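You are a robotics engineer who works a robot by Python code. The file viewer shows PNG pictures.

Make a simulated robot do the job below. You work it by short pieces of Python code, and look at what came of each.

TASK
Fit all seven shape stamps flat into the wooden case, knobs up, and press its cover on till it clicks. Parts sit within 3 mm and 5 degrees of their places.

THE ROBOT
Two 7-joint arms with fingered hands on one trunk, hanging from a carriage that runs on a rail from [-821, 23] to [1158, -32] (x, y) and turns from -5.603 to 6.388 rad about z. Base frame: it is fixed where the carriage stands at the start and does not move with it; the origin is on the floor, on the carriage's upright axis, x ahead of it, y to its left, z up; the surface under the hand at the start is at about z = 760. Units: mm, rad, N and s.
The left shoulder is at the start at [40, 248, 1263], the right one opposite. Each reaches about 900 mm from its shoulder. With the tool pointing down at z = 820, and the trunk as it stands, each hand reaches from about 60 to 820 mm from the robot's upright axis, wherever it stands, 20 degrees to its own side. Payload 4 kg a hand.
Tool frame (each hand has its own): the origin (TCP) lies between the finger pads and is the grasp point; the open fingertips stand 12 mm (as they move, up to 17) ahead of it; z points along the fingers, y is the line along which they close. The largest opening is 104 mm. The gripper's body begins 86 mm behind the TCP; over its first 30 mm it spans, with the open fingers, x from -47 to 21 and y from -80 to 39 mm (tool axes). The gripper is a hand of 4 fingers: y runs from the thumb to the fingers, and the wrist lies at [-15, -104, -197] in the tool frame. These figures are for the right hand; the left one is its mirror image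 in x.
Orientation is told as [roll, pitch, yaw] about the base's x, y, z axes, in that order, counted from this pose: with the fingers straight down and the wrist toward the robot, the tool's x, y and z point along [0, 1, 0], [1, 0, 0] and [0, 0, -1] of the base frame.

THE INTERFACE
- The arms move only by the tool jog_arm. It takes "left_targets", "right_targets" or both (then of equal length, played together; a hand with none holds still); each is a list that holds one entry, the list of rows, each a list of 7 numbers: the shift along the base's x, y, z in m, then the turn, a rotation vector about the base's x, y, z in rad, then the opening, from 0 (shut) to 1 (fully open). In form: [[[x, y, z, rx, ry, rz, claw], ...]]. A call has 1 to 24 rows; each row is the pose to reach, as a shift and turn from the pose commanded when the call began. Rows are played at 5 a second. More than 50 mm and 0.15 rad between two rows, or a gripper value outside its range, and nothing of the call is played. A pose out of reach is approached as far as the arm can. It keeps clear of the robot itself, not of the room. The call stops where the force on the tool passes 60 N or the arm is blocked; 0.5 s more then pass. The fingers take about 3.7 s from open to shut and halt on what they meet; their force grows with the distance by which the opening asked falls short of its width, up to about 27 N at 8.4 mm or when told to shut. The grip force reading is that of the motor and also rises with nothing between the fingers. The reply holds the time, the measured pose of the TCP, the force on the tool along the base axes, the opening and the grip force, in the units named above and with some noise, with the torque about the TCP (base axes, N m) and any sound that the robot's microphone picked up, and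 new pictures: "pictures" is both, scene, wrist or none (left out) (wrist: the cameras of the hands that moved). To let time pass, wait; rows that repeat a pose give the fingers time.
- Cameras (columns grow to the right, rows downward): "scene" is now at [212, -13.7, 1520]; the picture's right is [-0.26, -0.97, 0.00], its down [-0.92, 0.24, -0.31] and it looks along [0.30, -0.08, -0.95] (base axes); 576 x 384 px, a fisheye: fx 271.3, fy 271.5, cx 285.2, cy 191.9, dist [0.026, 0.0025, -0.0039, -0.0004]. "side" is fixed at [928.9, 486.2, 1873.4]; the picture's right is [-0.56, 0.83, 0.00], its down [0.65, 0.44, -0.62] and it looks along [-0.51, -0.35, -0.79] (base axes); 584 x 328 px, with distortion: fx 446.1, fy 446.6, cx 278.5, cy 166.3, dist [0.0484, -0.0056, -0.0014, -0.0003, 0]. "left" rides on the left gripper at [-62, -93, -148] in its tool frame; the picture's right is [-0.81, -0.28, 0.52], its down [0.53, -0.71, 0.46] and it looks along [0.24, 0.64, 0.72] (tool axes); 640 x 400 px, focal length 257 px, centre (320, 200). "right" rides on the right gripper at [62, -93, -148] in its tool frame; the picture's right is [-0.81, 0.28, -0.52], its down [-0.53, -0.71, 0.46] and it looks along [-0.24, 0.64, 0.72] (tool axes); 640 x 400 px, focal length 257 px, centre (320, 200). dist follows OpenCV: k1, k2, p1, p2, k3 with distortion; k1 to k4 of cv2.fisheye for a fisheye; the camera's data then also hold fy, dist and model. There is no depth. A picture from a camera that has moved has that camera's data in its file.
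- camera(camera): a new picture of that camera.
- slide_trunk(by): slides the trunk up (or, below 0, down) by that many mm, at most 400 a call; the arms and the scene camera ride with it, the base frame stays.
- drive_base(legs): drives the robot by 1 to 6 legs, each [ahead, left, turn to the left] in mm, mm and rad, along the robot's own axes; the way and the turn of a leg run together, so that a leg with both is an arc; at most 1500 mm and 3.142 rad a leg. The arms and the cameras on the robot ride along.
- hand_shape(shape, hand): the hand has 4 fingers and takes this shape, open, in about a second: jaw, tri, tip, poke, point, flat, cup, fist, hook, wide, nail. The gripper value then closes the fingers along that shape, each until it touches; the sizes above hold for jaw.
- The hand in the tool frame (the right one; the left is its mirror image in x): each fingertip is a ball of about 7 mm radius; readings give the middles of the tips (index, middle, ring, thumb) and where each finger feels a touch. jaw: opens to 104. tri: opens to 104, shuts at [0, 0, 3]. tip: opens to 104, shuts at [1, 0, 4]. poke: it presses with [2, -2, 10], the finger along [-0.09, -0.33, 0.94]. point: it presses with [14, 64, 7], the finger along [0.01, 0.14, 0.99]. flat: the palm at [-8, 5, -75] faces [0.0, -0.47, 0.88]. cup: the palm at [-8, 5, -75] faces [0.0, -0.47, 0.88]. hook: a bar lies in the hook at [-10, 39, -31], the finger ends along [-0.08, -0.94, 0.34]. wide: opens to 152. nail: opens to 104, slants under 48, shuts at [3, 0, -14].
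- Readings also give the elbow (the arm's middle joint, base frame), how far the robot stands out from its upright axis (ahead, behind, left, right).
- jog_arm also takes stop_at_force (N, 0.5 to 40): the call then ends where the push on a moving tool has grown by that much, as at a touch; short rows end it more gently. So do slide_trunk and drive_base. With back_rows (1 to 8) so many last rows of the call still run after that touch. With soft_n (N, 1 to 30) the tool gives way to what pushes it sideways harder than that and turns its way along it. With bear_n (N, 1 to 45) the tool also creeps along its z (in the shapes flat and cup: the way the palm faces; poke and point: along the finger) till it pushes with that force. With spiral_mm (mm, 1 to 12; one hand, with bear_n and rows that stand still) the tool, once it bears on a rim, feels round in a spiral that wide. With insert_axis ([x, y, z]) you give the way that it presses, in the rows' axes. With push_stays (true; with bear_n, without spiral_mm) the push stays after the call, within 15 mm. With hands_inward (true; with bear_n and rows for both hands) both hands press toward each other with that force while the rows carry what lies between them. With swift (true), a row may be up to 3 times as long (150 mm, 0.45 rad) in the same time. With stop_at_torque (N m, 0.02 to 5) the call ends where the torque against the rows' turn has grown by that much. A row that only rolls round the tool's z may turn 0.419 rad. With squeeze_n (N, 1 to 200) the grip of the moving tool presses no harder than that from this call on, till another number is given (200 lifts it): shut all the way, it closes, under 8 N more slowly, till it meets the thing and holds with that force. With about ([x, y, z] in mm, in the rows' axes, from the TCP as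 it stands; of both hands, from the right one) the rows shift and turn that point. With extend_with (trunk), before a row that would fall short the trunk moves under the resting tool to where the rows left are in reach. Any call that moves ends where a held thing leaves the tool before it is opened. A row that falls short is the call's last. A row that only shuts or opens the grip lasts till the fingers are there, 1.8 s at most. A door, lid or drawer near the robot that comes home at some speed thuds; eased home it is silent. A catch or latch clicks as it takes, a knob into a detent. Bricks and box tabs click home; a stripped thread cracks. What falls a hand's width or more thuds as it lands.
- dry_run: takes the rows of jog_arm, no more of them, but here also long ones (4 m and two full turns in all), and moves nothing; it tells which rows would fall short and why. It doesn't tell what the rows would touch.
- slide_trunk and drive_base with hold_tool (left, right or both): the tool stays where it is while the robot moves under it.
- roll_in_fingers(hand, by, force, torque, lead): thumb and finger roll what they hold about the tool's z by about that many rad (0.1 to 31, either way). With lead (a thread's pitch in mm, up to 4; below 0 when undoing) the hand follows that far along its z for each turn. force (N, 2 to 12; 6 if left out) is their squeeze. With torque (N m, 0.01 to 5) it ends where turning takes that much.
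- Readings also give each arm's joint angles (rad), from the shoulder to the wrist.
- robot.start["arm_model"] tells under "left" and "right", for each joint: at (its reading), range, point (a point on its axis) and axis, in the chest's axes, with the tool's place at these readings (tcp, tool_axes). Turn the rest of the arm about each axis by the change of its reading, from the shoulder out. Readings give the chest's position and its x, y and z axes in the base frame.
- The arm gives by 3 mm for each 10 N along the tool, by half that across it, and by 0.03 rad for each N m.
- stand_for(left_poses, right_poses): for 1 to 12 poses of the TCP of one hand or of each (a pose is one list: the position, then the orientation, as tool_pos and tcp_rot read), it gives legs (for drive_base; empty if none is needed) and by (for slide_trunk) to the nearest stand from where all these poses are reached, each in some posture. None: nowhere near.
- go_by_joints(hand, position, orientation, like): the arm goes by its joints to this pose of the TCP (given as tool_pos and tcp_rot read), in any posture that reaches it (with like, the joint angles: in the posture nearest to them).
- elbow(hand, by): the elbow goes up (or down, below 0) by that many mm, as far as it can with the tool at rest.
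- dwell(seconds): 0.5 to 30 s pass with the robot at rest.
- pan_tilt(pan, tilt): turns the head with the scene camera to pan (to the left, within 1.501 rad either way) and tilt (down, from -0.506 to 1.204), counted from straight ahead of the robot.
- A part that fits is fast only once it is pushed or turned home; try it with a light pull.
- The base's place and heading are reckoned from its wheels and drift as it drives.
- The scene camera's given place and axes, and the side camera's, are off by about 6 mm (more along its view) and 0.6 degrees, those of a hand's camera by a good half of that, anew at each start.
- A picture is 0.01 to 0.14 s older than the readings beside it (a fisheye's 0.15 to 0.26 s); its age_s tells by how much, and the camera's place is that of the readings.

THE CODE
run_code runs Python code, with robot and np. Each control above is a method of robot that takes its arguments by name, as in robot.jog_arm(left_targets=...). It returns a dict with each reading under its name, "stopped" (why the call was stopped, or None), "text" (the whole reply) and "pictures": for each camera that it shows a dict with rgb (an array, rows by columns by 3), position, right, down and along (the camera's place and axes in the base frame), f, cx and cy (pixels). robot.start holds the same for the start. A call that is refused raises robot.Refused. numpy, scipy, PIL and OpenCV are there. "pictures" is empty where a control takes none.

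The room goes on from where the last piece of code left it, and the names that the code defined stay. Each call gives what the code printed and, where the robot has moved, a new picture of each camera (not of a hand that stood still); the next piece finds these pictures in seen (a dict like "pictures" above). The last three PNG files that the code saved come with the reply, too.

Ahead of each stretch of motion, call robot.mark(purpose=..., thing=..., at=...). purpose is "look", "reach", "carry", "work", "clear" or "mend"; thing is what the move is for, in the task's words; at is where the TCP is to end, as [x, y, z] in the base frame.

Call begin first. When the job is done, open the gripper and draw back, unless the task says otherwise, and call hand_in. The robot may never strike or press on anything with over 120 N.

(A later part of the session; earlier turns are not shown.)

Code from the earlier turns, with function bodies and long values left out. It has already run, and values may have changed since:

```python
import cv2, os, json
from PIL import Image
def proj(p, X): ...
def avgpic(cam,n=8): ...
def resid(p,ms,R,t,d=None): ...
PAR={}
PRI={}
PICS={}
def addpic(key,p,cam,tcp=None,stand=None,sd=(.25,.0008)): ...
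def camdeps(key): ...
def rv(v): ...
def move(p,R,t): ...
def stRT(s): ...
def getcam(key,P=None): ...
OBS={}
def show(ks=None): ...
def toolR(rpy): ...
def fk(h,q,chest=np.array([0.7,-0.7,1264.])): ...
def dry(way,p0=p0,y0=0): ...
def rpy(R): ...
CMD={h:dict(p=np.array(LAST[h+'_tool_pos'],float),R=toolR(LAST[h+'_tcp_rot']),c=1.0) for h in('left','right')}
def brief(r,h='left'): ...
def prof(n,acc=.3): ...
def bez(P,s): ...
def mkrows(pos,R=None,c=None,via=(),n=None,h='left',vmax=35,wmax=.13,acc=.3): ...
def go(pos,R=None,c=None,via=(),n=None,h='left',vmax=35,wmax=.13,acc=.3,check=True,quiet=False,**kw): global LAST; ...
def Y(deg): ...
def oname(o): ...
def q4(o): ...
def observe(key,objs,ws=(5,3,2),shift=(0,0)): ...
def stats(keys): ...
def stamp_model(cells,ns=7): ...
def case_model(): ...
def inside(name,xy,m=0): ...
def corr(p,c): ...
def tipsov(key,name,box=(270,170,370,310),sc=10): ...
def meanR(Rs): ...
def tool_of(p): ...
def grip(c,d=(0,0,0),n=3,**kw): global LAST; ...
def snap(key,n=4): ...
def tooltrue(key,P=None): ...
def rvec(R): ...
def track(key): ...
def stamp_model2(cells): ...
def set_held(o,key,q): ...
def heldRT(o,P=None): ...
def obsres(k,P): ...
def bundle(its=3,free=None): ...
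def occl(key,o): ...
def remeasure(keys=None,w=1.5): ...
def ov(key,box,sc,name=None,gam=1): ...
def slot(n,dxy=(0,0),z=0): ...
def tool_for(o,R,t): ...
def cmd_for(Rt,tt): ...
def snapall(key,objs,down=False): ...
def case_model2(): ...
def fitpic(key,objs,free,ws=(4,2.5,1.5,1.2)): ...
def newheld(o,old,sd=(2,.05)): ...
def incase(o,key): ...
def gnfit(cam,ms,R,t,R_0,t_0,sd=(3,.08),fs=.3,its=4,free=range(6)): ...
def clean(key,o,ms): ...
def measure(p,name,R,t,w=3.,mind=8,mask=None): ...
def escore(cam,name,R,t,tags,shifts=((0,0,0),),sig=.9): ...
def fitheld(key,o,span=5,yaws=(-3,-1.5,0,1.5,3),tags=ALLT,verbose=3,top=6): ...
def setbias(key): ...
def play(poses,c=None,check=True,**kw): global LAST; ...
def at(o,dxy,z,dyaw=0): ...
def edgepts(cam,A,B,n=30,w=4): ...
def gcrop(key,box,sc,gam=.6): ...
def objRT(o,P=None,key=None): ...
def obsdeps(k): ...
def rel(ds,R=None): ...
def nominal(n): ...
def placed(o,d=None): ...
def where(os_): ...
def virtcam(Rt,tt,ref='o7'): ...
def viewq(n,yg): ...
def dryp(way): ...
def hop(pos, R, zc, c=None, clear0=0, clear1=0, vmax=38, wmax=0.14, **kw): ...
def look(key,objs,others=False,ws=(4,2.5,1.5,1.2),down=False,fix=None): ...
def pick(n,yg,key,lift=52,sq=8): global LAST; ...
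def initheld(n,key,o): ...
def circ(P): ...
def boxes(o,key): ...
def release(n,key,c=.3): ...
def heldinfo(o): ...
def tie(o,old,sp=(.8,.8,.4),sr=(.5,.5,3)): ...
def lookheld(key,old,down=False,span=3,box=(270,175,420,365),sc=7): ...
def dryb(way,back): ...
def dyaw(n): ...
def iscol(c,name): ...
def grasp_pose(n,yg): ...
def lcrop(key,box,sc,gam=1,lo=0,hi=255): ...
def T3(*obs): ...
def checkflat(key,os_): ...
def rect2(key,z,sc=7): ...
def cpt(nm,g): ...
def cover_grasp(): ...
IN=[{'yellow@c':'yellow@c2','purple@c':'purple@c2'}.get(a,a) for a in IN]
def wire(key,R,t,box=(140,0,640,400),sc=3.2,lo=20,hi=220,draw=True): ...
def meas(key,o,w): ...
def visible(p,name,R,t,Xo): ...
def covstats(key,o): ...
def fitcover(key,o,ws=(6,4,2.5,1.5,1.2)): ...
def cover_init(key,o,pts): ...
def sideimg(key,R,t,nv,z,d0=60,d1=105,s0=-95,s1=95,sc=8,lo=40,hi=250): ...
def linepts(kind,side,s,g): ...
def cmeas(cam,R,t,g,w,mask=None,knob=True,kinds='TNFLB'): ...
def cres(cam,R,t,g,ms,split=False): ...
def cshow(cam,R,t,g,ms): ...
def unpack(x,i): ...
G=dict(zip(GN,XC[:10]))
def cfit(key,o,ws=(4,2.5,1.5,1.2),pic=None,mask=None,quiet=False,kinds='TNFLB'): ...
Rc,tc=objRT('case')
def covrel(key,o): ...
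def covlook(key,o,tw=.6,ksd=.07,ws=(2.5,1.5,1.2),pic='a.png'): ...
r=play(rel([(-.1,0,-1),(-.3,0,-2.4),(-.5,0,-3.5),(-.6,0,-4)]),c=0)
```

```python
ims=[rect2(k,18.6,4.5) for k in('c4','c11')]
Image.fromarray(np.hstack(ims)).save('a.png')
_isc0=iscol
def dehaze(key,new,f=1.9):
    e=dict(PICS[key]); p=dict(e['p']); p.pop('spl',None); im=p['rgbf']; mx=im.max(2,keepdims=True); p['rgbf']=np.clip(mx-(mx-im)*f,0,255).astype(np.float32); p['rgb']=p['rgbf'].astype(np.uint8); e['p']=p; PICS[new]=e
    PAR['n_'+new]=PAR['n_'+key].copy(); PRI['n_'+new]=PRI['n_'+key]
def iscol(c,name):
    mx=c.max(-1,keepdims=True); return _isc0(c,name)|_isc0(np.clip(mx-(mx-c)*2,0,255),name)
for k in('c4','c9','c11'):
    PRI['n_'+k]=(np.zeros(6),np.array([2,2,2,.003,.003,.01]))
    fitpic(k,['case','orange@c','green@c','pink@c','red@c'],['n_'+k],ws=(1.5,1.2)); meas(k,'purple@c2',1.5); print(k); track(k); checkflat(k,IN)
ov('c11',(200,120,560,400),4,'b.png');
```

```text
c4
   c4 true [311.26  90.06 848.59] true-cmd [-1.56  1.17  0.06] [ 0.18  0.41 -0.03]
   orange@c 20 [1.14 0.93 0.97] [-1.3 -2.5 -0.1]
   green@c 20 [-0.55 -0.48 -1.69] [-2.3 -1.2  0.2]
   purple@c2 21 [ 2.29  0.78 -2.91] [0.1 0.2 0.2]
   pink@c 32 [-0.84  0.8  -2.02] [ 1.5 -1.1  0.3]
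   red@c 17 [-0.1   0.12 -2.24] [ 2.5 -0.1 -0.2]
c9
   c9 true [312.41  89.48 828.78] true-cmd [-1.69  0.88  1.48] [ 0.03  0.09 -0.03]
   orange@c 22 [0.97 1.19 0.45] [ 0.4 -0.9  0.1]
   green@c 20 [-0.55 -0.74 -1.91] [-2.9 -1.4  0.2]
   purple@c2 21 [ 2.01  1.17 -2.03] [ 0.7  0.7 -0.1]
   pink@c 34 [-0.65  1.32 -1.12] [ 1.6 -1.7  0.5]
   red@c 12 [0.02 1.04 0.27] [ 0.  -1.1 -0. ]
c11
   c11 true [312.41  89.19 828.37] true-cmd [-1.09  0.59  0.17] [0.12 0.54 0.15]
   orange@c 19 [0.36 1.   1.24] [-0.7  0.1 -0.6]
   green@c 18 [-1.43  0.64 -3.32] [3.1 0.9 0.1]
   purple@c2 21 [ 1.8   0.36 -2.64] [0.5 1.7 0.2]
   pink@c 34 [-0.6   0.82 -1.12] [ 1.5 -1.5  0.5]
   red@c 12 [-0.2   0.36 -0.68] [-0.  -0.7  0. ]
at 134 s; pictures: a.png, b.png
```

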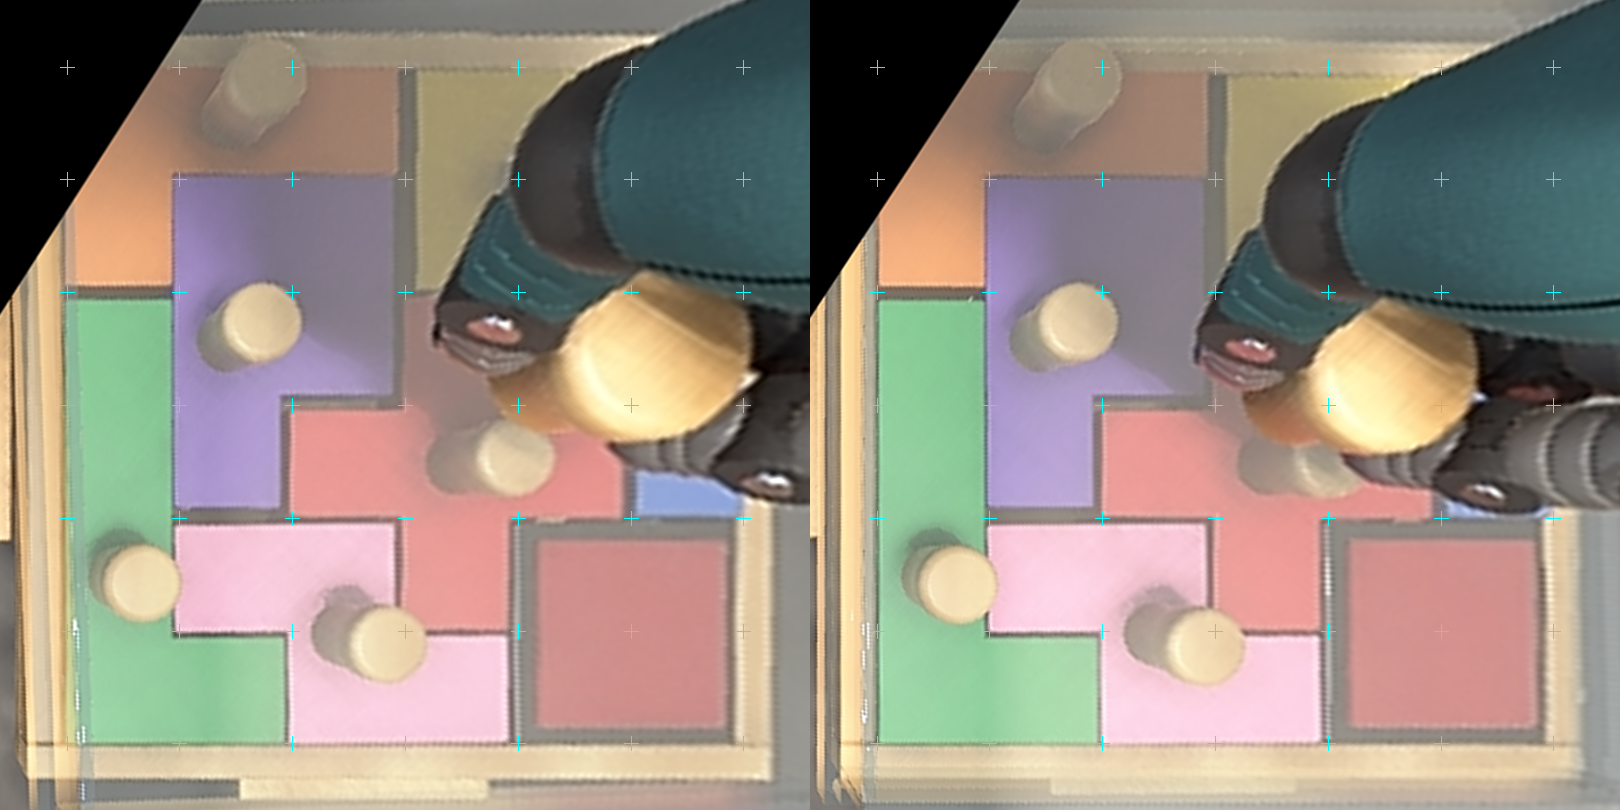

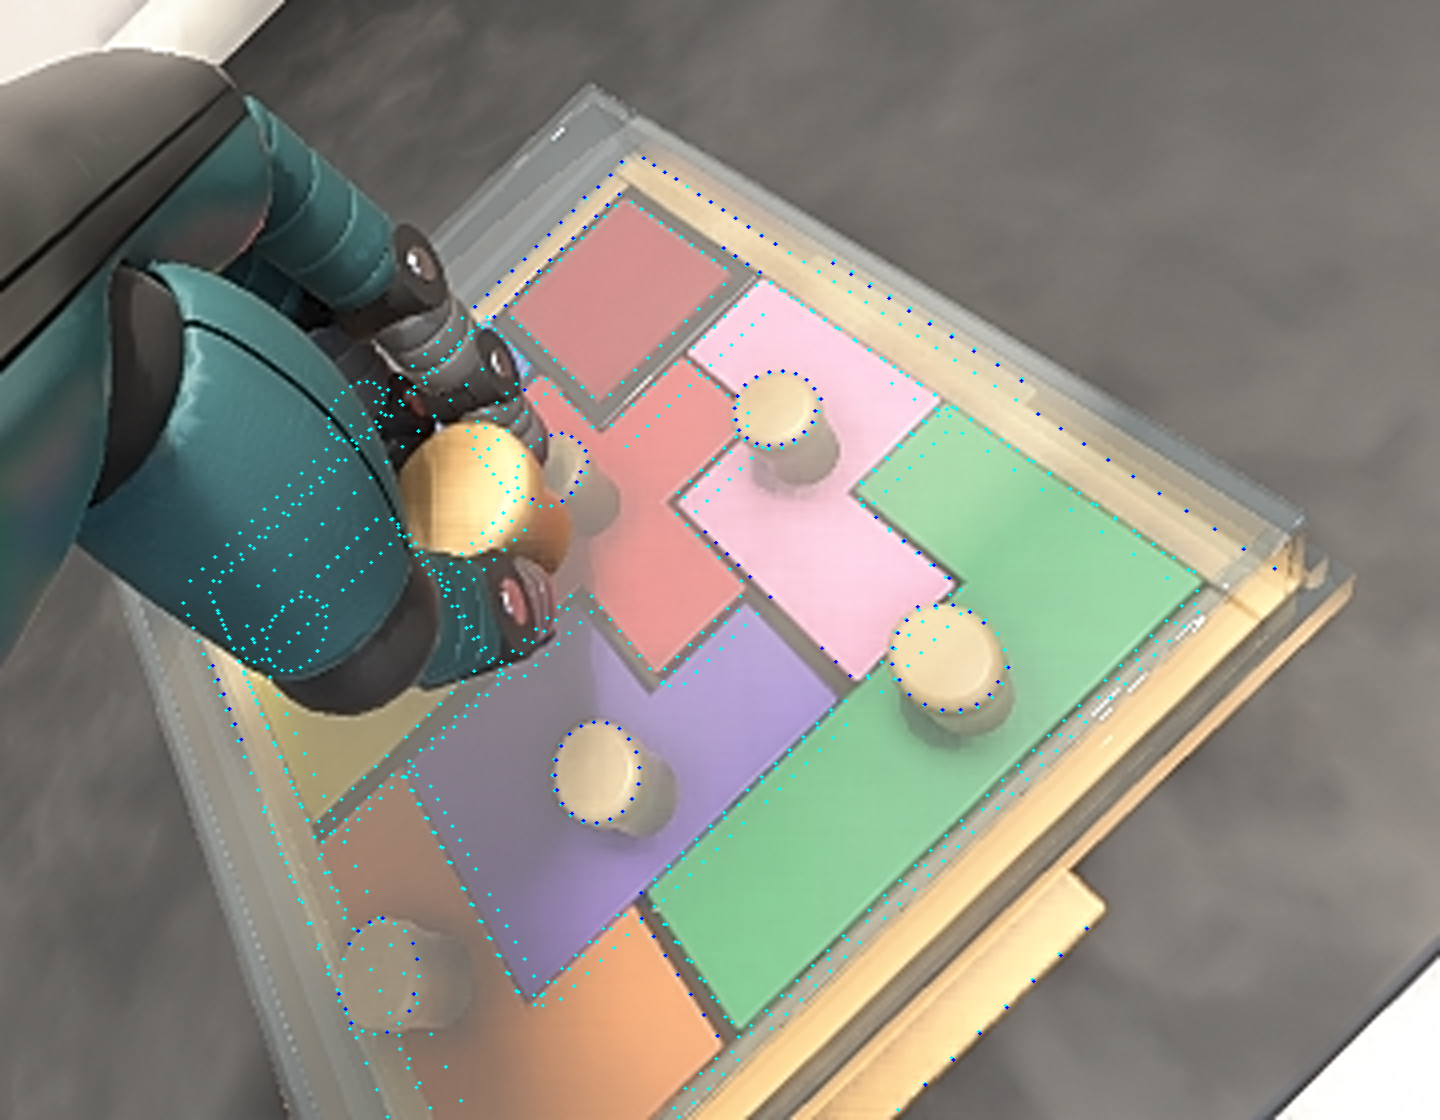

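```python
r=grip(.38,(0,0,0),n=4)
assert r['left_opening']>30, r['left_opening']
C=CMD['left']; end=np.array([305.,130.,965.]); d=end-C['p']; w=rvec(Y(-100)@C['R'].T)
sz=np.array([.04,.14,.3,.5,.7,.86,.96,1]); sx=np.array([0,0,.08,.3,.56,.8,.95,1])
r=play([(C['p']+d*[a,a,b],rv(w*a)@C['R']) for a,b in zip(sx,sz)],c=list(np.linspace(.42,.75,8)))
print(r['stopped'],r.get('heard'))
snap('c12',8); PICS['c12'].update(objs=['case']+list(IN),down=False)
PRI['n_c12']=(np.zeros(6),np.array([2,2,1,.002,.002,.01]))
fitpic('c12',['case']+[o_ for o_ in IN if 'c2' not in o_],['n_c12'],ws=(3,2,1.5,1.2)); track('c12')
R,t=objRT('cover@p',key='c11'); set_held('cover@q','c12',[*t,np.arctan2(R[1,0],R[0,0])])
cfit('c12','cover@q',ws=(2,1.5,1.2),ksd=1,kinds='T'); covrel('c12','cover@q')
Image.fromarray(rect2('c12',18.6,6)).save('a.png')
u=proj(getcam('c12'),np.r_[tc[:2],800]).astype(int)
Image.fromarray(lcrop('c12',(max(u[0]-120,0),max(u[1]-100,0),min(u[0]+130,640),min(u[1]+130,400)),6)).save('b.png')
p=avgpic('side',8); Image.fromarray(cv2.resize(np.ascontiguousarray(p['rgb'][140:260,215:355]),None,fx=9,fy=9,interpolation=cv2.INTER_CUBIC)).save('c.png')
```

```text
time_s: 135.8 | tool_pos: [312.8, 88.9, 828.9] | tcp_rot: [-0.029, -0.047, -1.901] | wrist_force: [0.1, 0.0, 2.1] | mean force: [0.22, 0.33, 0.11] | wrist_torque: [0.04, 0.03, 0.04] | opening: 42.1 | gripper_force: 0.0 | shape: tri | fingertips: [[-8.9, 27.7, 3.7], [8.7, 27.6, 3.9], [24.9, -6.3, -55.7], [-0.3, -30.7, 3.2]] | touch: [-, -, -, [-4.2, -34.4, 11.5]] | joint angles: [0.757, 0.525, -1.014, 1.396, 1.562, -1.319, -1.307] | elbow: [83.1, 395.3, 1060.3] | left joints allow a turn about the tool's z of: [2.094, -3.142] | stands out: [597.0, 94.0, 471.0, 383.0] | stops so far: 1
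time_s: 137.8 | tool_pos: [304.0, 130.6, 963.4] | tcp_rot: [0.001, -0.001, -1.745] | wrist_force: [-0.1, -0.3, 0.9] | wrist_torque: [0.02, -0.02, 0.0] | opening: 76.7 | gripper_force: 0.1 | shape: tri | fingertips: [[-9.2, 46.2, 3.7], [8.9, 46.2, 3.7], [24.9, -6.3, -55.7], [-0.9, -46.5, 2.4]] | joint angles: [0.838, 0.747, -0.901, 1.759, 1.607, -1.388, -0.96] | elbow: [69.9, 455.3, 1107.9] | left joints allow a turn about the tool's z of: [2.443, -2.269] | stands out: [579.0, 94.0, 534.0, 383.0] | stops so far: 1
None None
   c12 true [302.82 130.74 965.35] true-cmd [-2.18  0.74  0.35] [-0.03  0.05  0.16]
     T(1, 0) n10 0.04±0.05 | T(0, 1) n10 0.13±0.33 | S n4 0.68±0.51 | C n6 0.07±0.44
    knob in tool [ 15.37  35.53 135.16] axis [-1.05 -0.79] twist 81.38 sd [0.3  0.41 0.73] [0.39 0.42 0.41]
    world [312.47  92.25 784.21] tilt [-0.86  0.98] yaw -91.22
  cover vs case: xy [0.9  0.61] bottom over rim -4.66 tilt [-0.88  0.96] yaw 0.38
at 138 s; pictures: scene, left, side, a.png, b.png, c.png
```

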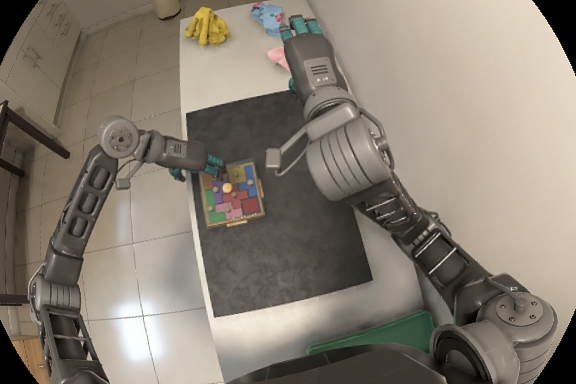

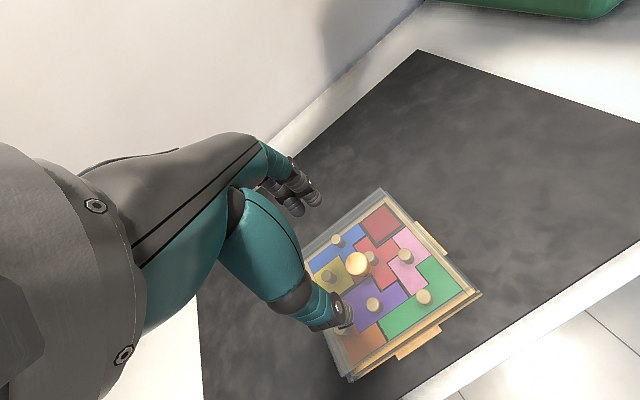

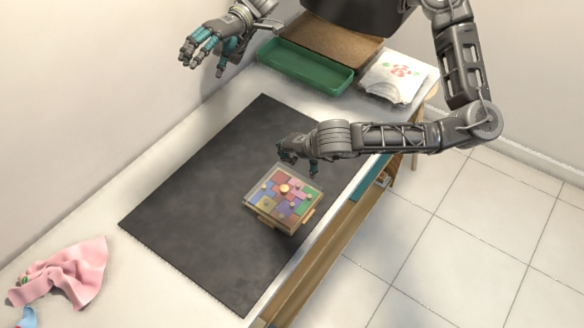

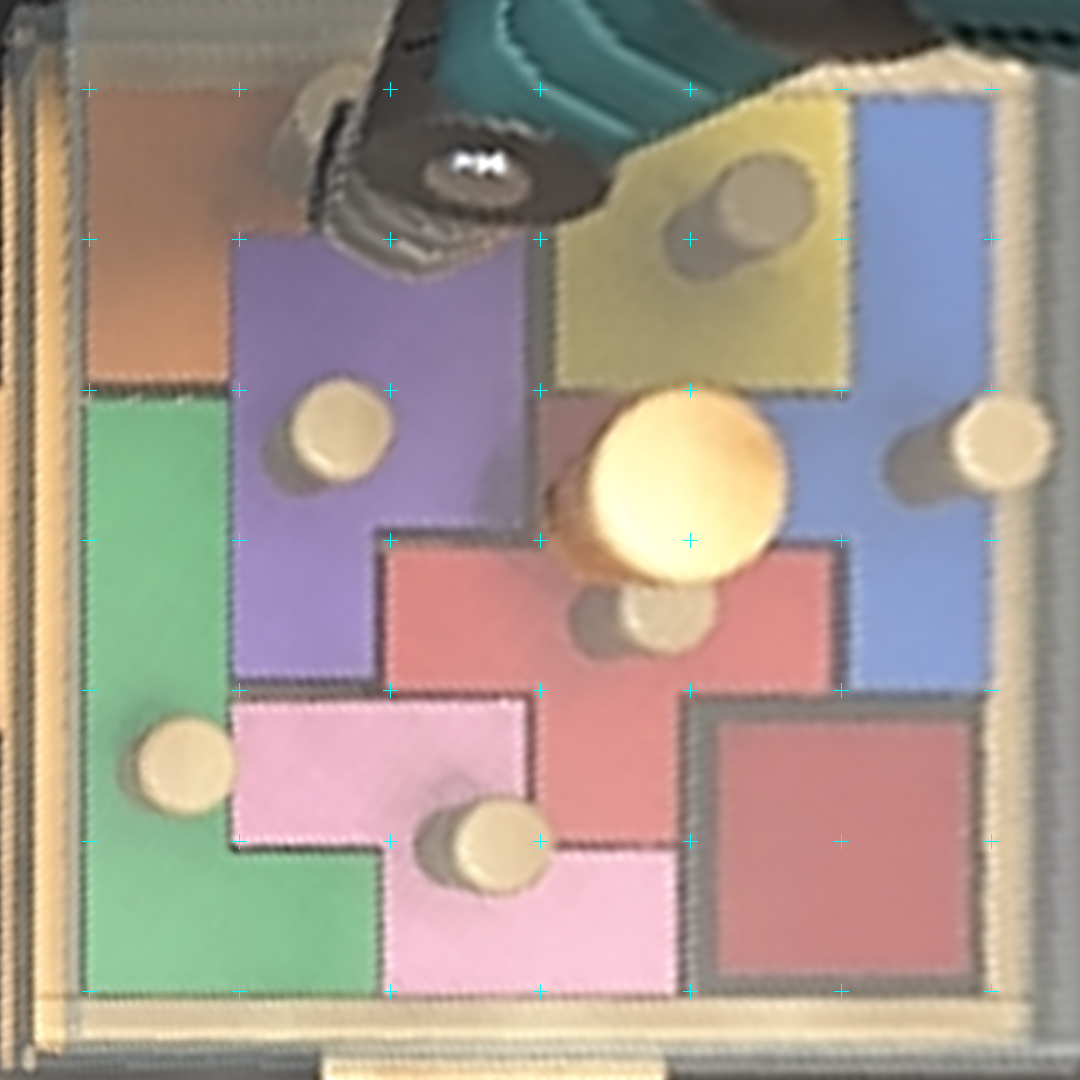

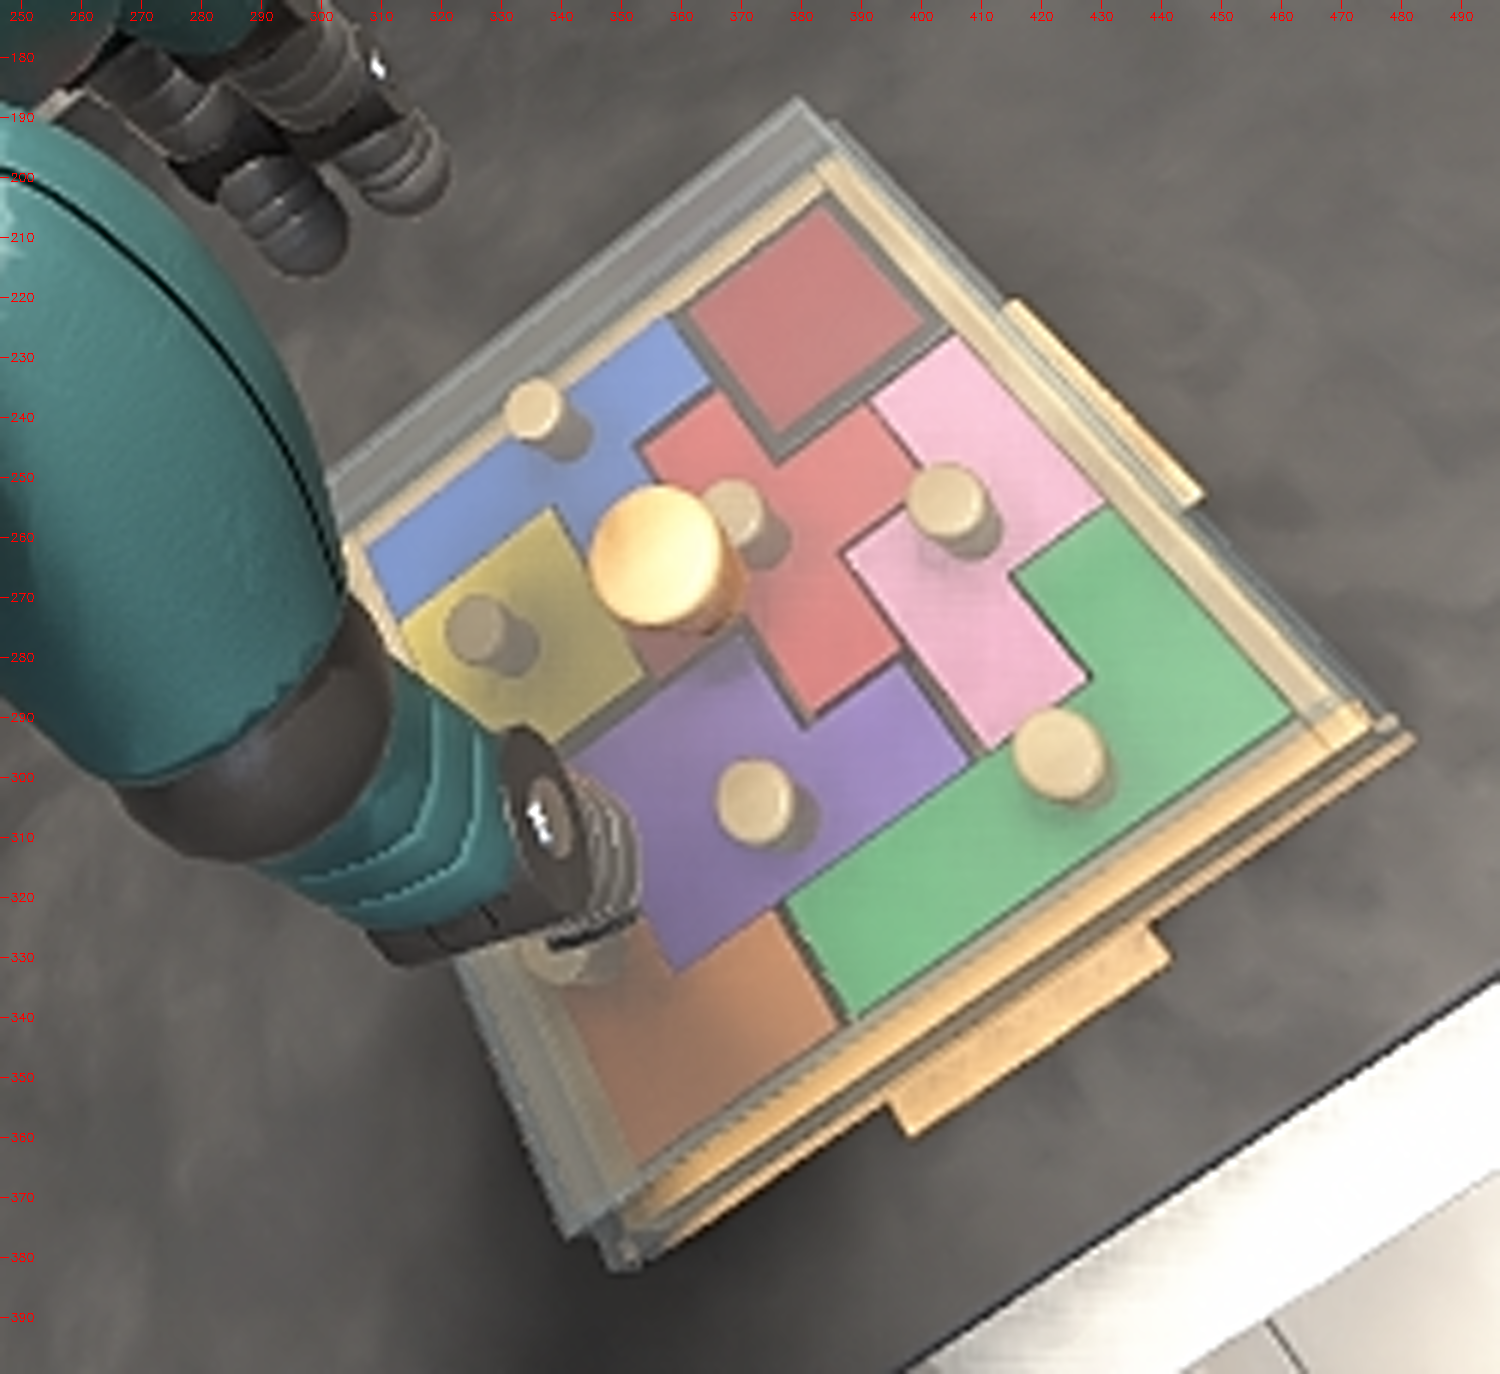

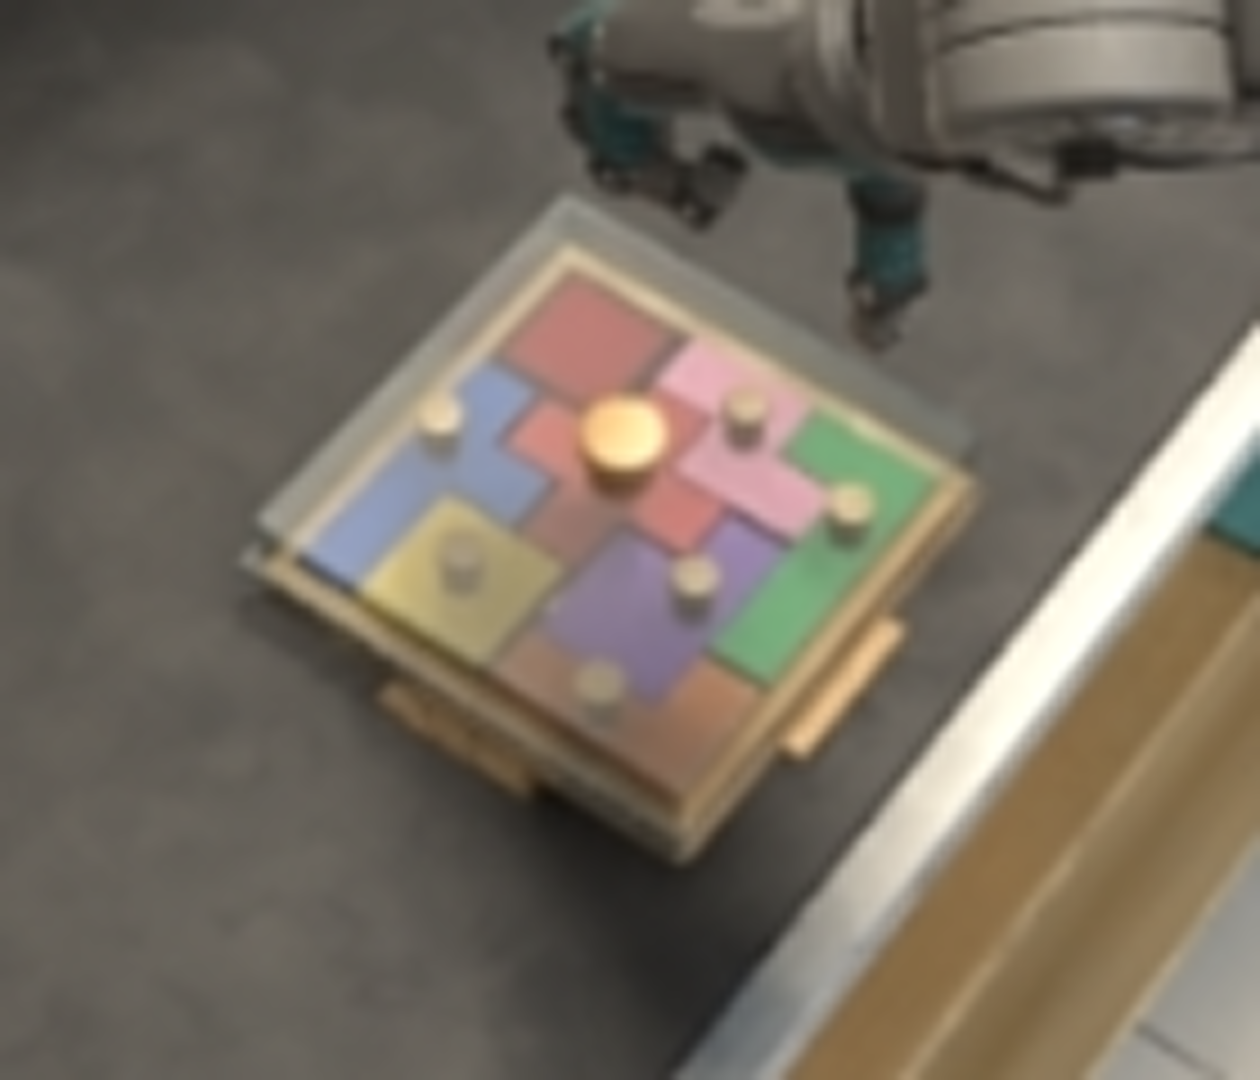

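Request:
hand_in()

```text
Handed in.
```

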